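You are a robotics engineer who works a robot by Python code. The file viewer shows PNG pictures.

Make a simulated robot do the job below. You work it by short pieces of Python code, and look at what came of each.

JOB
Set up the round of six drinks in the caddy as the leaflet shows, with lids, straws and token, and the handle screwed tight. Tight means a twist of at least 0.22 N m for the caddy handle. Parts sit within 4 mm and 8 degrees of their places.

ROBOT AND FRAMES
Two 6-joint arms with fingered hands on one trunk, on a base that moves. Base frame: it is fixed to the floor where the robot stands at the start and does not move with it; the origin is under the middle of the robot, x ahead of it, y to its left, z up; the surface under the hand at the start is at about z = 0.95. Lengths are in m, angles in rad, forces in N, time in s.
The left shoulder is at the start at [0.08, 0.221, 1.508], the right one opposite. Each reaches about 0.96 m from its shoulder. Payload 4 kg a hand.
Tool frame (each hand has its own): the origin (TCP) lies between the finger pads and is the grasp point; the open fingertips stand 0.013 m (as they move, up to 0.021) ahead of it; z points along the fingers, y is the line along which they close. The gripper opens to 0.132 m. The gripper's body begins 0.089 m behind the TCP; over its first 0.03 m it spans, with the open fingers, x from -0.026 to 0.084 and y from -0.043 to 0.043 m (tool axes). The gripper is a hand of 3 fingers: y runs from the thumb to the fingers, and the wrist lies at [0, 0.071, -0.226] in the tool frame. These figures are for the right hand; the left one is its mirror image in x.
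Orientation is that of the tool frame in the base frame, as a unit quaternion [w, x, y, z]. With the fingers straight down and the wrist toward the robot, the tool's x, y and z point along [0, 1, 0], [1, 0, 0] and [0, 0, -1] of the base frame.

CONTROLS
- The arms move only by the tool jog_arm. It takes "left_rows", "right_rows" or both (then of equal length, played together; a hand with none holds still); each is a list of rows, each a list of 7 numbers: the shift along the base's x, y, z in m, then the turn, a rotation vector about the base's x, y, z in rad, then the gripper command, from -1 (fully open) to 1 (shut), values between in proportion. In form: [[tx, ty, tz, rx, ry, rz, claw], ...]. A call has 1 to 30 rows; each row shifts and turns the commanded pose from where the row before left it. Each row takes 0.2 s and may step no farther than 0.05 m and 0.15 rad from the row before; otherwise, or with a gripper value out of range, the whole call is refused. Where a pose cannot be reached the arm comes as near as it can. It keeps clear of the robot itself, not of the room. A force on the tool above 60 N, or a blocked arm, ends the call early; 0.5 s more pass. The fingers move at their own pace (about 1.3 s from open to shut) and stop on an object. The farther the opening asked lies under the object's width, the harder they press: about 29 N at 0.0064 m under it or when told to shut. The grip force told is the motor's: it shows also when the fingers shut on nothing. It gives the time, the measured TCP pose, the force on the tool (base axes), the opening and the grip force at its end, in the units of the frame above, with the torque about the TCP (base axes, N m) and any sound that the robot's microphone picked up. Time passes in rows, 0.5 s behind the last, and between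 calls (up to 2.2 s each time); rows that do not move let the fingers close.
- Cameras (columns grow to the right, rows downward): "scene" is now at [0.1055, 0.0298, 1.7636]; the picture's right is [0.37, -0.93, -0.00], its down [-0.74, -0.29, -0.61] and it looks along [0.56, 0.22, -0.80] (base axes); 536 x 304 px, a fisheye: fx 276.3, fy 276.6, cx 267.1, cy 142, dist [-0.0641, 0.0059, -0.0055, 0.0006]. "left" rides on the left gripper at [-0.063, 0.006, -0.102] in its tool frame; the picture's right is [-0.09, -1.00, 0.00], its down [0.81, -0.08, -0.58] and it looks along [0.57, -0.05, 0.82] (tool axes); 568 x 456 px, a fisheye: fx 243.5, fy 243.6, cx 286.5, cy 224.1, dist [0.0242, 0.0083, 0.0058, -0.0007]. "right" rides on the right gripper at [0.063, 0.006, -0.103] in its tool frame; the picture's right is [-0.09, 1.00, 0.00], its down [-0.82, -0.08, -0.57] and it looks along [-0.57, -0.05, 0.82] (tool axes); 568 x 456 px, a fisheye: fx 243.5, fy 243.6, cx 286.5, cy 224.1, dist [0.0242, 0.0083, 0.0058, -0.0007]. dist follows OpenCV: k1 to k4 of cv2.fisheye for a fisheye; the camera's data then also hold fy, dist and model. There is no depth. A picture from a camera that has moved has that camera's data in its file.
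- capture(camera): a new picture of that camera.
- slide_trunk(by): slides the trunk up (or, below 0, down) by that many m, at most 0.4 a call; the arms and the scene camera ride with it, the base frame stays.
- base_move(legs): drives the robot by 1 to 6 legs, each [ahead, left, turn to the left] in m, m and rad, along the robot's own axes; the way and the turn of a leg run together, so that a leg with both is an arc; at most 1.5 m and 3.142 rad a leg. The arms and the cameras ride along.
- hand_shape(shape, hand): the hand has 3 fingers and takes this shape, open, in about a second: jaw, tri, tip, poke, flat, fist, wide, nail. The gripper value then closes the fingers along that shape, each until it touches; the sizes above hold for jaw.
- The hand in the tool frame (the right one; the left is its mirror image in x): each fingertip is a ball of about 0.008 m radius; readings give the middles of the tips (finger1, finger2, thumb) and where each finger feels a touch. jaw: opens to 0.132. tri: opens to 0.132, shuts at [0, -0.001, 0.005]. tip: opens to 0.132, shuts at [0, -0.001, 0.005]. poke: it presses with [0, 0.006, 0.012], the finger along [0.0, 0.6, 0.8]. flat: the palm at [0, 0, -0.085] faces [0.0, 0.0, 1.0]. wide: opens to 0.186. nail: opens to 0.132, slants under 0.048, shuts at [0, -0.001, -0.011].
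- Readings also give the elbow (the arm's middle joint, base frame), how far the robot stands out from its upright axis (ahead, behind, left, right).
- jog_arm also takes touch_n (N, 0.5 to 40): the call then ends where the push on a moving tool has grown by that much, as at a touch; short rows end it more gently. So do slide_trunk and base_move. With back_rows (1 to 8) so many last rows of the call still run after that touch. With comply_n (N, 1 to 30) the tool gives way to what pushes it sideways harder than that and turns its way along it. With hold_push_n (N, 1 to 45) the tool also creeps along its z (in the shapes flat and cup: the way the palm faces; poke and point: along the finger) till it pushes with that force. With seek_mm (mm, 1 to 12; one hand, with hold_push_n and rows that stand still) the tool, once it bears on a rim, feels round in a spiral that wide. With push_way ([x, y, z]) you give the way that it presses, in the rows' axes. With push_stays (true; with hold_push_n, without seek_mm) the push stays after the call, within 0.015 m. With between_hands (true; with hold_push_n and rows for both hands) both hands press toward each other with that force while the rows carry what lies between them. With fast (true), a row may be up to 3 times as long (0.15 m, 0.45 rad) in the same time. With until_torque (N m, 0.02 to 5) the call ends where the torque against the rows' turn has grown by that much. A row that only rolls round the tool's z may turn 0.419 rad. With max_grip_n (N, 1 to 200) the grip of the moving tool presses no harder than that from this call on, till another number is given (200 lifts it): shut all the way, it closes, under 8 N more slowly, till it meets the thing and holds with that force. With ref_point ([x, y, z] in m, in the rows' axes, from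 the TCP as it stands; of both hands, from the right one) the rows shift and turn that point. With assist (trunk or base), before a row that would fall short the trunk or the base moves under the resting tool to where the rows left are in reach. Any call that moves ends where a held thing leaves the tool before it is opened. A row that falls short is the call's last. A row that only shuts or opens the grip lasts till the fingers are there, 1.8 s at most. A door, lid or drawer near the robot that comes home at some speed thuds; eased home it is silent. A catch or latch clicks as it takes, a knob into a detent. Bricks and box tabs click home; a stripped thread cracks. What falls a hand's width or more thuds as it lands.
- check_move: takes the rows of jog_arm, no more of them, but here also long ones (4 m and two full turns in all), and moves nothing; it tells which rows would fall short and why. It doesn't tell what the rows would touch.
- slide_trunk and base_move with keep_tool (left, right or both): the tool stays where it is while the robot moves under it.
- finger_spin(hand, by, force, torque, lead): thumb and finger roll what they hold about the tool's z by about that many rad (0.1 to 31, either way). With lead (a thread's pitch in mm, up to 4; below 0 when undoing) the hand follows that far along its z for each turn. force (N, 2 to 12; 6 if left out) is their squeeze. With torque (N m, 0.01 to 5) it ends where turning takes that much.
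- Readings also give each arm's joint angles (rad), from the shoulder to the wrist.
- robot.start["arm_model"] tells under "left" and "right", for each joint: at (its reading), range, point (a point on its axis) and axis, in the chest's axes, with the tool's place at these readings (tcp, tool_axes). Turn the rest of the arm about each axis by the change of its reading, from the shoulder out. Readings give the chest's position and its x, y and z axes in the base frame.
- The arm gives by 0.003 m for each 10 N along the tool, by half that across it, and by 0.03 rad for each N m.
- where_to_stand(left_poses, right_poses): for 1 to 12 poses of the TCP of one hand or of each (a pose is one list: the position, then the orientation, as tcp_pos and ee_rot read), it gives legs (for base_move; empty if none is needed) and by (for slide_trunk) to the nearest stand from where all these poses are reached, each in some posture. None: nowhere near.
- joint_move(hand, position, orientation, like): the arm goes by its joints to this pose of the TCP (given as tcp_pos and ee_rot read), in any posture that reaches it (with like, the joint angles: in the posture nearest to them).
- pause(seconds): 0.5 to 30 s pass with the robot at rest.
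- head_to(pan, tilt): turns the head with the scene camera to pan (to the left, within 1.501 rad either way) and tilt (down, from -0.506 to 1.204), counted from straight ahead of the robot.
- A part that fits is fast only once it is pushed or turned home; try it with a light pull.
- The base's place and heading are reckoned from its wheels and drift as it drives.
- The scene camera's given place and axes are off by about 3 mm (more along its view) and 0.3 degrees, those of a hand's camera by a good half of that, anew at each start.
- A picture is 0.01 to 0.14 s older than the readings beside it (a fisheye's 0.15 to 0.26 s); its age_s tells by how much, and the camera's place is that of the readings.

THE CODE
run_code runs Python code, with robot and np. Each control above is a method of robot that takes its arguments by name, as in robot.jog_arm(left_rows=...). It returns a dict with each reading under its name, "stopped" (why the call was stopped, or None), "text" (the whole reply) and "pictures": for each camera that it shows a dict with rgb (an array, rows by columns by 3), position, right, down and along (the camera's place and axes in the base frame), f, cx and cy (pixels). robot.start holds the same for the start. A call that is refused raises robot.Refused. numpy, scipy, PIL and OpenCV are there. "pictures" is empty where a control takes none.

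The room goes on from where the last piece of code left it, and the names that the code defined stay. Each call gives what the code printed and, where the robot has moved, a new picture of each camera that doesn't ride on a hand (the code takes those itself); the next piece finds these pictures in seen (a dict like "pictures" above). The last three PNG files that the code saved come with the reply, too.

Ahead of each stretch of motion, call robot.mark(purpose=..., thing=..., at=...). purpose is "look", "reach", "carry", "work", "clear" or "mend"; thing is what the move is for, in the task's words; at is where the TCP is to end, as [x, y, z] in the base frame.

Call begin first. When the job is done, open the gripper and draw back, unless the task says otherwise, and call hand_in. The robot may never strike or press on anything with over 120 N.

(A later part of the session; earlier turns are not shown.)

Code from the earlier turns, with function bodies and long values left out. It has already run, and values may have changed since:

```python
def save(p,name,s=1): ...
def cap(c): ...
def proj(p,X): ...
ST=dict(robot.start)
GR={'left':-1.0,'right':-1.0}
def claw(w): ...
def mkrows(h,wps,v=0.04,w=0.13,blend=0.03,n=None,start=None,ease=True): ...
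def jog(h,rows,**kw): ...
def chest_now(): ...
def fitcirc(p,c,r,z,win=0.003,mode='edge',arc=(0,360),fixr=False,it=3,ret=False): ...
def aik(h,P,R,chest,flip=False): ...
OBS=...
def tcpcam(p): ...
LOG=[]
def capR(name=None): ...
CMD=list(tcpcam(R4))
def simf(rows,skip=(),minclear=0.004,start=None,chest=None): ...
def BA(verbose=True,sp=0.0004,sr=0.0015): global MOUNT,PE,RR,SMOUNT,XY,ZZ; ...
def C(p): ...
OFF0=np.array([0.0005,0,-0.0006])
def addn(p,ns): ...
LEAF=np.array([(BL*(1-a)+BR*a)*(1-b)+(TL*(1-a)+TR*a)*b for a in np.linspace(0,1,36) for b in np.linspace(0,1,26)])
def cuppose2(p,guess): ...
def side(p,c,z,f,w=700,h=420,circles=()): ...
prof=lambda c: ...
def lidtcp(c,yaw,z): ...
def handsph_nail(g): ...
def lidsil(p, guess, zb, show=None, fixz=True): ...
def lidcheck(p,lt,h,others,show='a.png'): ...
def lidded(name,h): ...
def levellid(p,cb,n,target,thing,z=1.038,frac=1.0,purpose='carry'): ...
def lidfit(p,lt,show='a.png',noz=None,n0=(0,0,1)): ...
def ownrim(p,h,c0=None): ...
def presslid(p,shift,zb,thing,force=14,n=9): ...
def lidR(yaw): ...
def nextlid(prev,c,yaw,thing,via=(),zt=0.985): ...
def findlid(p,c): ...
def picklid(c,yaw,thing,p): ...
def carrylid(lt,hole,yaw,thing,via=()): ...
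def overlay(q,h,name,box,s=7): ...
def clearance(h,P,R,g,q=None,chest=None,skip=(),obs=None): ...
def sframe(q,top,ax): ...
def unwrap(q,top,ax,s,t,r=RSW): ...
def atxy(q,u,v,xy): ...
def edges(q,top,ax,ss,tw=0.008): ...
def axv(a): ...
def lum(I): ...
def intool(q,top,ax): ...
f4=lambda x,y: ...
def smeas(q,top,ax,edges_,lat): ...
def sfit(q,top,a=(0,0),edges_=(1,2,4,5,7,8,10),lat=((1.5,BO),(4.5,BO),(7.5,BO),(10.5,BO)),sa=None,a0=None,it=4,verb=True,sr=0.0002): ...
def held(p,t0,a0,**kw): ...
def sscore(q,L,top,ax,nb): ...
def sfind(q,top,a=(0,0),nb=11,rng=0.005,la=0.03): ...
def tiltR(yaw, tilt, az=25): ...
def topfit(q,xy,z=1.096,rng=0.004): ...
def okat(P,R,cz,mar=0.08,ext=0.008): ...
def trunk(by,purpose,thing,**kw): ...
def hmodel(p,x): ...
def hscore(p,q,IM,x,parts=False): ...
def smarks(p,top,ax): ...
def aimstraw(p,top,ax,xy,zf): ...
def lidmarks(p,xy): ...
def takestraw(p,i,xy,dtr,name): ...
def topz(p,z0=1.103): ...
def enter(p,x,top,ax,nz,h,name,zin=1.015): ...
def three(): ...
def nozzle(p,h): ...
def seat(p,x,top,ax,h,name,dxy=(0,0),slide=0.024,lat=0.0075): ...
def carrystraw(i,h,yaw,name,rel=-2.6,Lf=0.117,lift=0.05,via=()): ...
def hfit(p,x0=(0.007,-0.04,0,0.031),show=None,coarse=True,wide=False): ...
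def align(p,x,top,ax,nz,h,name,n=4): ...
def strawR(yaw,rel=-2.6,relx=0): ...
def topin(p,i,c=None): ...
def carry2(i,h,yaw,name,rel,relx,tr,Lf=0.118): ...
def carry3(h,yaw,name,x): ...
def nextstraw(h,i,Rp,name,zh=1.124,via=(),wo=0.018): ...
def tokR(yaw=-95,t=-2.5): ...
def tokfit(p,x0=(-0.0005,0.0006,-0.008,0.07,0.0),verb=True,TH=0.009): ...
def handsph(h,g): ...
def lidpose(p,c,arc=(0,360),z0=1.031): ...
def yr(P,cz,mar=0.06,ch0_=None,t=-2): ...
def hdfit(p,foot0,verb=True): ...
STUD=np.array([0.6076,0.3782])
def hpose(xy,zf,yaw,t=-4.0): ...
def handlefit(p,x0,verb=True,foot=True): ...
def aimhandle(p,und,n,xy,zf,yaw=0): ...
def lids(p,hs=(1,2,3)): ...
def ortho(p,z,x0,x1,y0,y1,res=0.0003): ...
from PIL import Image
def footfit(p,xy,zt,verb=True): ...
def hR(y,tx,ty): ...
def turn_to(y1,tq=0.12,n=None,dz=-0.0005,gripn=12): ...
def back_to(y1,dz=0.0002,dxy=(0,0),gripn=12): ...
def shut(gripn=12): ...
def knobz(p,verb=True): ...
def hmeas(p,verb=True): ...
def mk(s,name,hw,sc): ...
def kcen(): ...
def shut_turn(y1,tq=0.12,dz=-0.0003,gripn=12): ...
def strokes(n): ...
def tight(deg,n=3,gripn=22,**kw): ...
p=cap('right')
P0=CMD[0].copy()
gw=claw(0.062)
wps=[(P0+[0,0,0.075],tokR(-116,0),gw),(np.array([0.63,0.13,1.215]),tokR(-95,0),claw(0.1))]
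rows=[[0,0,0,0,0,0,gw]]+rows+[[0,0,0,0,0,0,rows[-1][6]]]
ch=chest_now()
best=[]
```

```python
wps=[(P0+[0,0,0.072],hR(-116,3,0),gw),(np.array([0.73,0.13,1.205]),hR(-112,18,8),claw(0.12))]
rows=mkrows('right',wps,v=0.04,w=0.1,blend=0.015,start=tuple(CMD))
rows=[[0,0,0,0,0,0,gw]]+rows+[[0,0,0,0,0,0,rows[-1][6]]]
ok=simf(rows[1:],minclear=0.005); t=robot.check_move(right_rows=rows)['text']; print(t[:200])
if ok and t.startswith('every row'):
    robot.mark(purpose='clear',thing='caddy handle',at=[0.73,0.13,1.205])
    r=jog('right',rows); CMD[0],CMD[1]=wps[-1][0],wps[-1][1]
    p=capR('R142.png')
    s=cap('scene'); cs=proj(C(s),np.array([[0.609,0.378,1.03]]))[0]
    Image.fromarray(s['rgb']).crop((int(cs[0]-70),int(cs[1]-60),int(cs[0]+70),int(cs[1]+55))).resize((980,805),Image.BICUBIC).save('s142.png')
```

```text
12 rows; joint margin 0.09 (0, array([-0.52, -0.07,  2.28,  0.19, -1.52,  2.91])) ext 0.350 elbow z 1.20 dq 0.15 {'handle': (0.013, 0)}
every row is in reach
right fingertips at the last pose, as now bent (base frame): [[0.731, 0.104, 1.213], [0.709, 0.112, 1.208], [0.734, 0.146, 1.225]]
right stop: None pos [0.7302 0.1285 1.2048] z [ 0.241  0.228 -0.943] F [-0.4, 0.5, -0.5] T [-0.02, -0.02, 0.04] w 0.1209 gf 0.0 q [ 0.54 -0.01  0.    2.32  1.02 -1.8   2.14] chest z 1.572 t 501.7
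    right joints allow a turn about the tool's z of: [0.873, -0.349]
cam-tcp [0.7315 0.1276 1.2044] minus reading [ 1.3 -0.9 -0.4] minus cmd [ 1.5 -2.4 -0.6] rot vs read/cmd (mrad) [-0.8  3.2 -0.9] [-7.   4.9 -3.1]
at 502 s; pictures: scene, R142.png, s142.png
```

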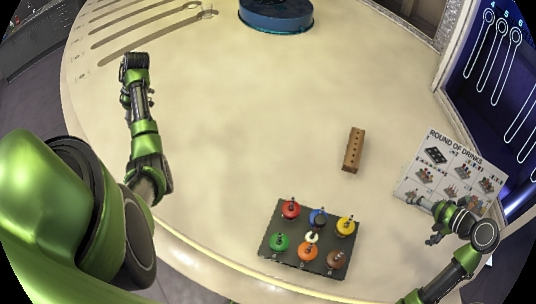

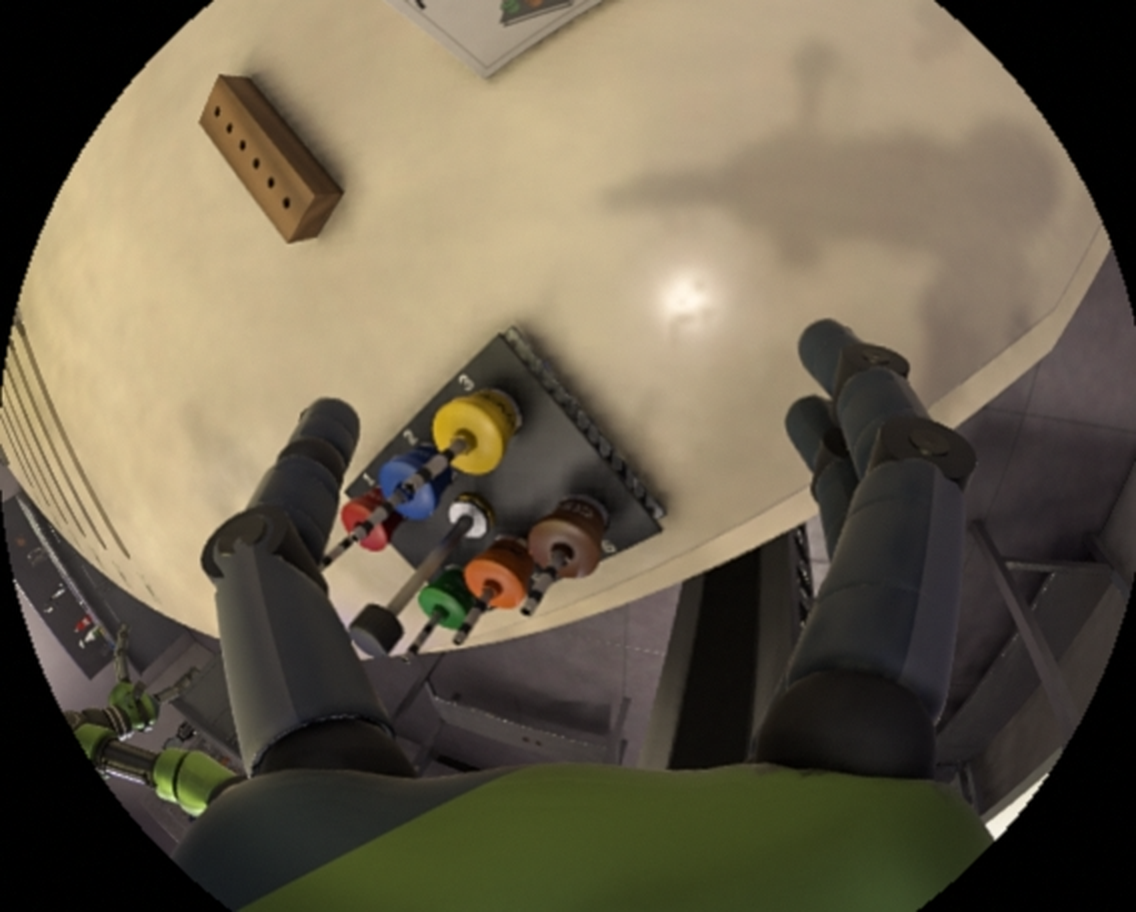

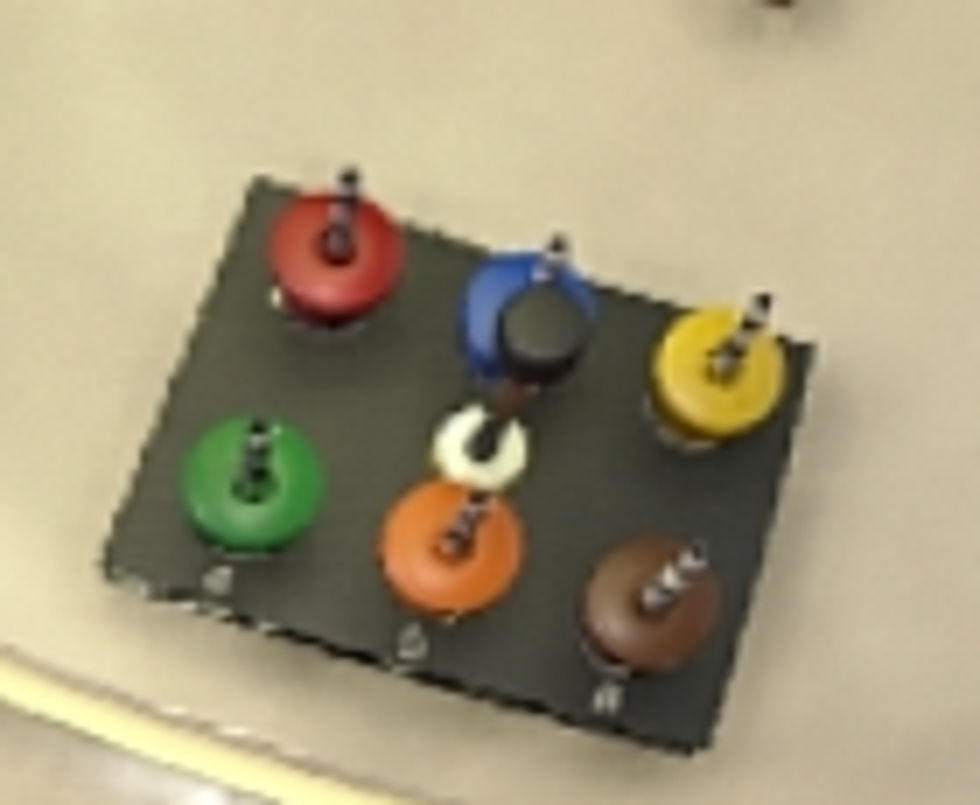

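```python
from PIL import ImageDraw
p=cap('right'); q=C(p); print(p.get('age_s'))
th=np.linspace(0,2*np.pi,40)
def circ(xy,r,z): return np.c_[xy[0]+r*np.cos(th),xy[1]+r*np.sin(th),np.full(40,z)]
x0,y0,x1,y1=150,175,330,345; sc=6
im=Image.fromarray((255*(p['rgb']/255.)**0.8).astype('uint8')).crop((x0,y0,x1,y1)).resize(((x1-x0)*sc,(y1-y0)*sc),Image.BICUBIC); d=ImageDraw.Draw(im)
def dr(X,col):
    for u in proj(q,X): 
        a,b=(u[0]-x0+0.5)*sc,(u[1]-y0+0.5)*sc; d.ellipse((a-1,b-1,a+1,b+1),fill=col)
for h in range(1,7): dr(circ(XY['H%d'%h],0.0303,1.031),'cyan'); dr(circ(XY['H%d'%h],0.005,1.103)[::3],'magenta')
dr(circ(STUD,0.0175,1.156),'yellow'); dr(circ(STUD,0.022,0.982)[::2],'red')
im.save('final_overlay.png')
c=proj(q,np.array([[*STUD[:2],0.992]]))[0]
Image.fromarray((255*(p['rgb']/255.)**0.6).astype('uint8')).crop((int(c[0]-22),int(c[1]-22),int(c[0]+22),int(c[1]+22))).resize((880,880),Image.BICUBIC).save('foot.png')
# best earlier view of the leaflet
Lc=LEAF.mean(0); bb=[]
for i,pp in enumerate(LOG):
    try:
        u=proj(C(pp),Lc[None])[0]; dd=np.linalg.norm(pp['position']-Lc)
        if 120<u[0]<450 and 60<u[1]<300: bb.append((round(dd,3),i,u.round()))
    except Exception as e: pass
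print(sorted(bb,key=lambda b:b[0])[:5])
s=cap('scene'); Image.fromarray(s['rgb']).crop((385,120,515,240)).resize((1040,960),Image.LANCZOS).save('leaf.png')
```

```text
0.208
[]
at 502 s; pictures: final_overlay.png, foot.png, leaf.png
```

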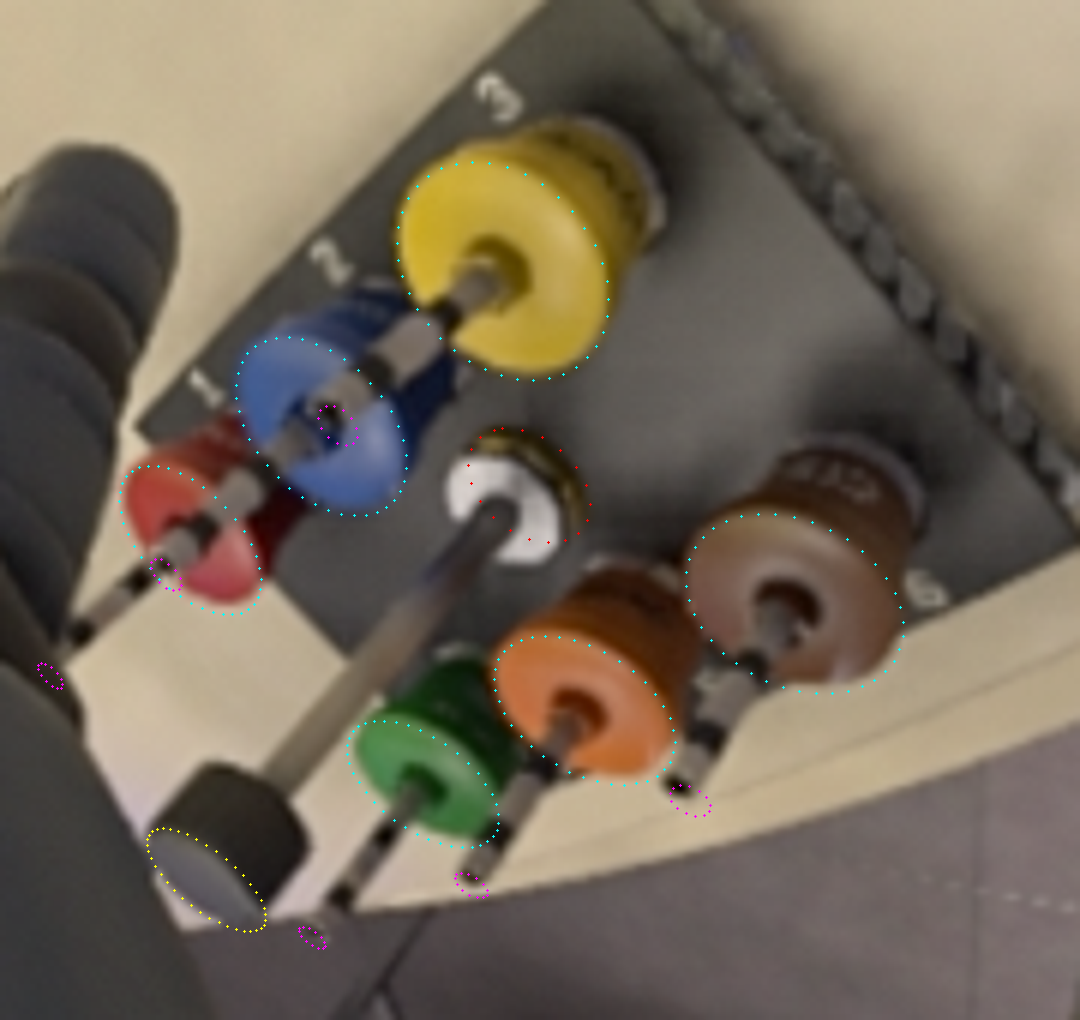

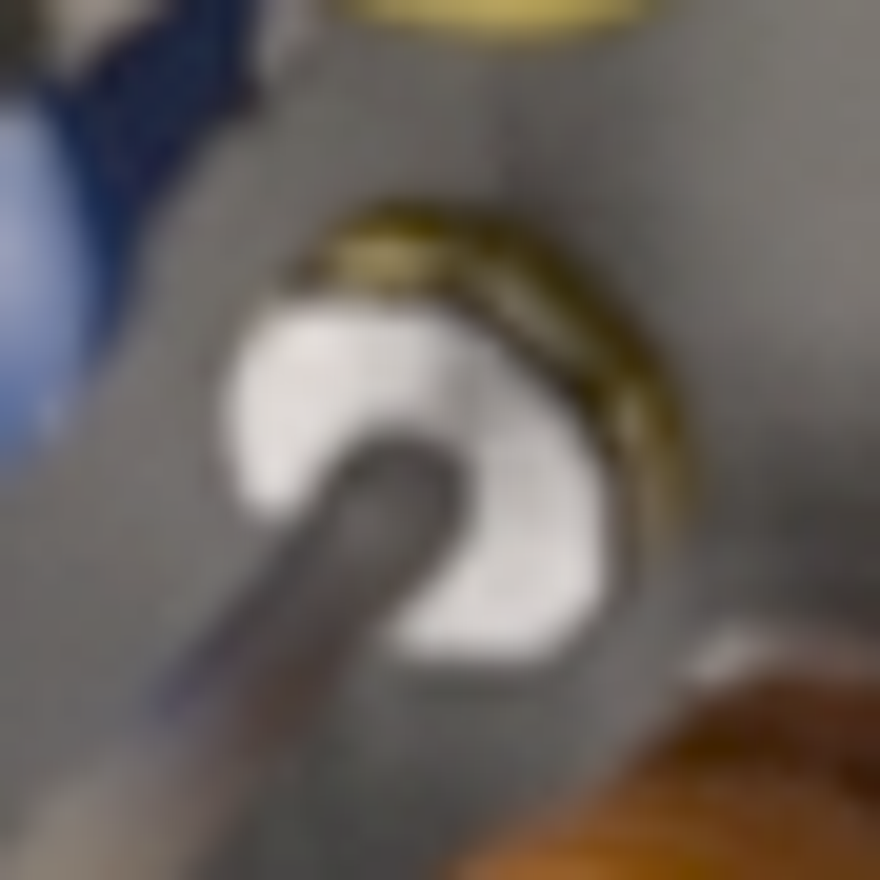

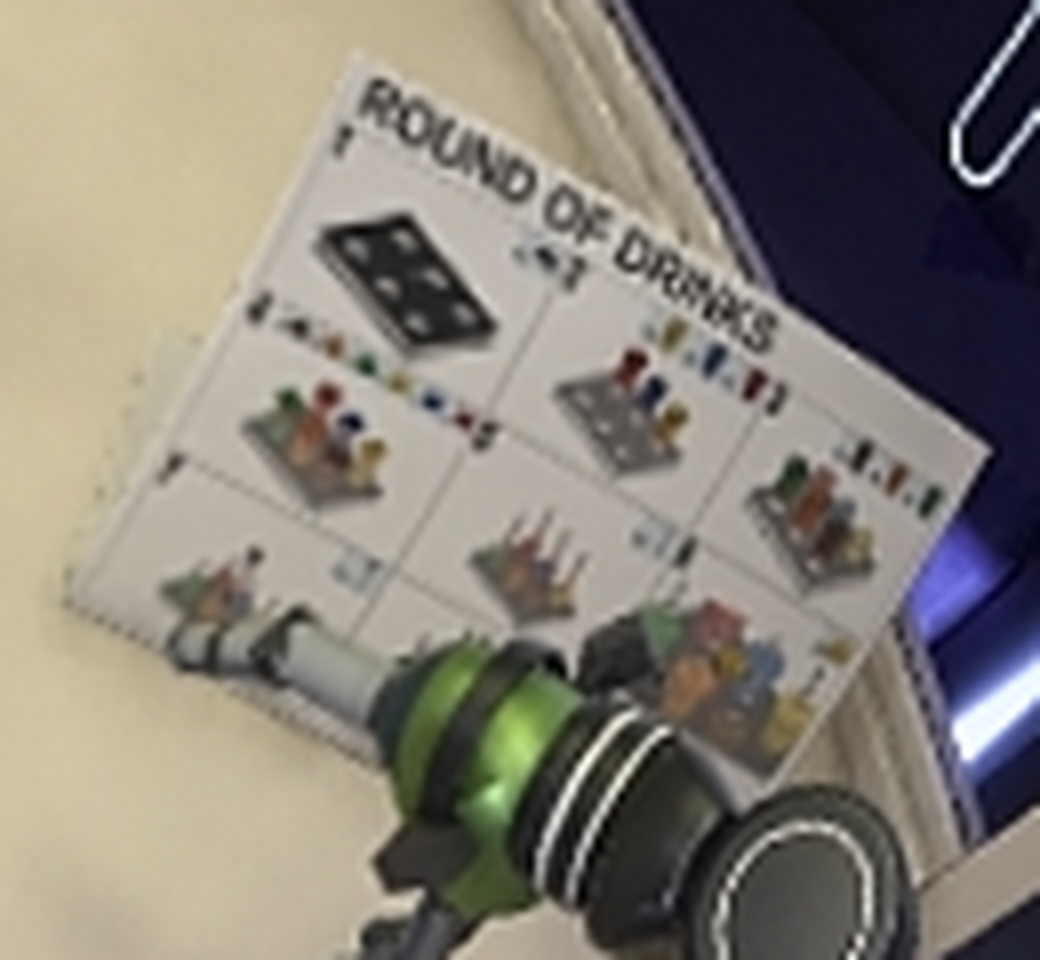

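```python
c=proj(q,np.array([[*STUD[:2],0.992]]))[0]; x0,y0=int(c[0]-22),int(c[1]-22); sc=20
im=Image.fromarray((255*(p['rgb']/255.)**0.6).astype('uint8')).crop((x0,y0,x0+44,y0+44)).resize((880,880),Image.BICUBIC); d=ImageDraw.Draw(im)
# frame offset from the lids
off=np.mean([fitcirc(q,XY['H%d'%h],0.0303,1.031,win=0.003,mode='chroma',it=3,fixr=True,arc=(20,200))[0]-XY['H%d'%h] for h in (3,6,5,2)],0); print('off',off.round(4))
ax=np.array(STUD[:2])+off
for z in (0.994,0.996,0.998,1.0,1.002):
    f=fitcirc(q,ax,0.0197,z,win=0.004,mode='down',arc=(-170,20),fixr=True); print(z,((f[0]-ax)*1e3).round(1),round(f[2]*1e3,2))
dr(circ(ax,0.022,0.982),'red'); dr(circ(ax,0.022,0.991),'lime'); dr(circ(ax,0.0197,0.998),'blue'); im.save('foot.png')
q2=C(LOG[-2]); print(tcpcam(LOG[-2])[0])
for h in (1,2,4,6):
    try: print(h,topfit(q2,XY['H%d'%h]),XY['H%d'%h].round(4))
    except Exception as e: print(h,e)
```

```text
off [0.0022 0.0016]
0.994 [-2.3  1.1] 0.31
0.996 [-1.3 -0.7] 0.24
0.998 [-0.3 -2.5] 0.33
1.0 [ 0.7 -4.4] 0.36
1.002 [ 1.7 -6.2] 0.36
[0.6082 0.3798 1.1262]
1 (array([0.6434, 0.482 ]), np.float64(0.12174135461204752)) [0.6402 0.4822]
2 (array([0.6645, 0.3971]), np.float64(0.43894665921230247)) [0.6645 0.3932]
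4 (array([0.5287, 0.4497]), np.float64(0.09921995935365324)) [0.5288 0.4516]
6 (array([0.5752, 0.2747]), np.float64(0.39278627526572363)) [0.5775 0.2742]
at 502 s; pictures: foot.png
```

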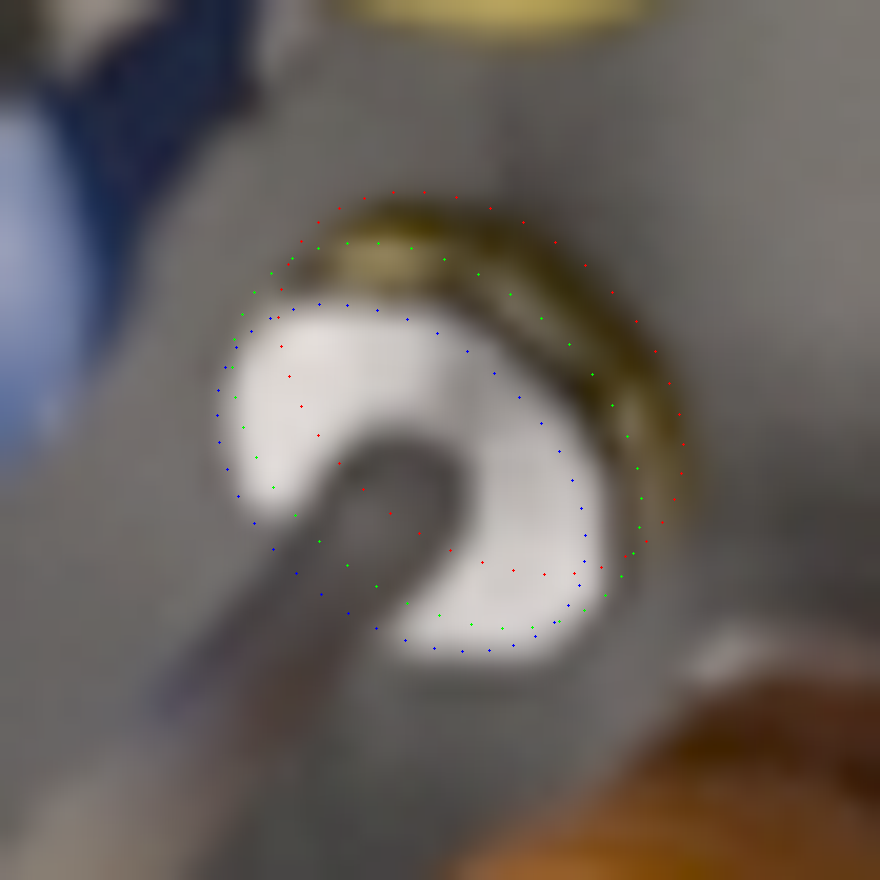

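Request:
hand_in()

```text
Handed in.
```

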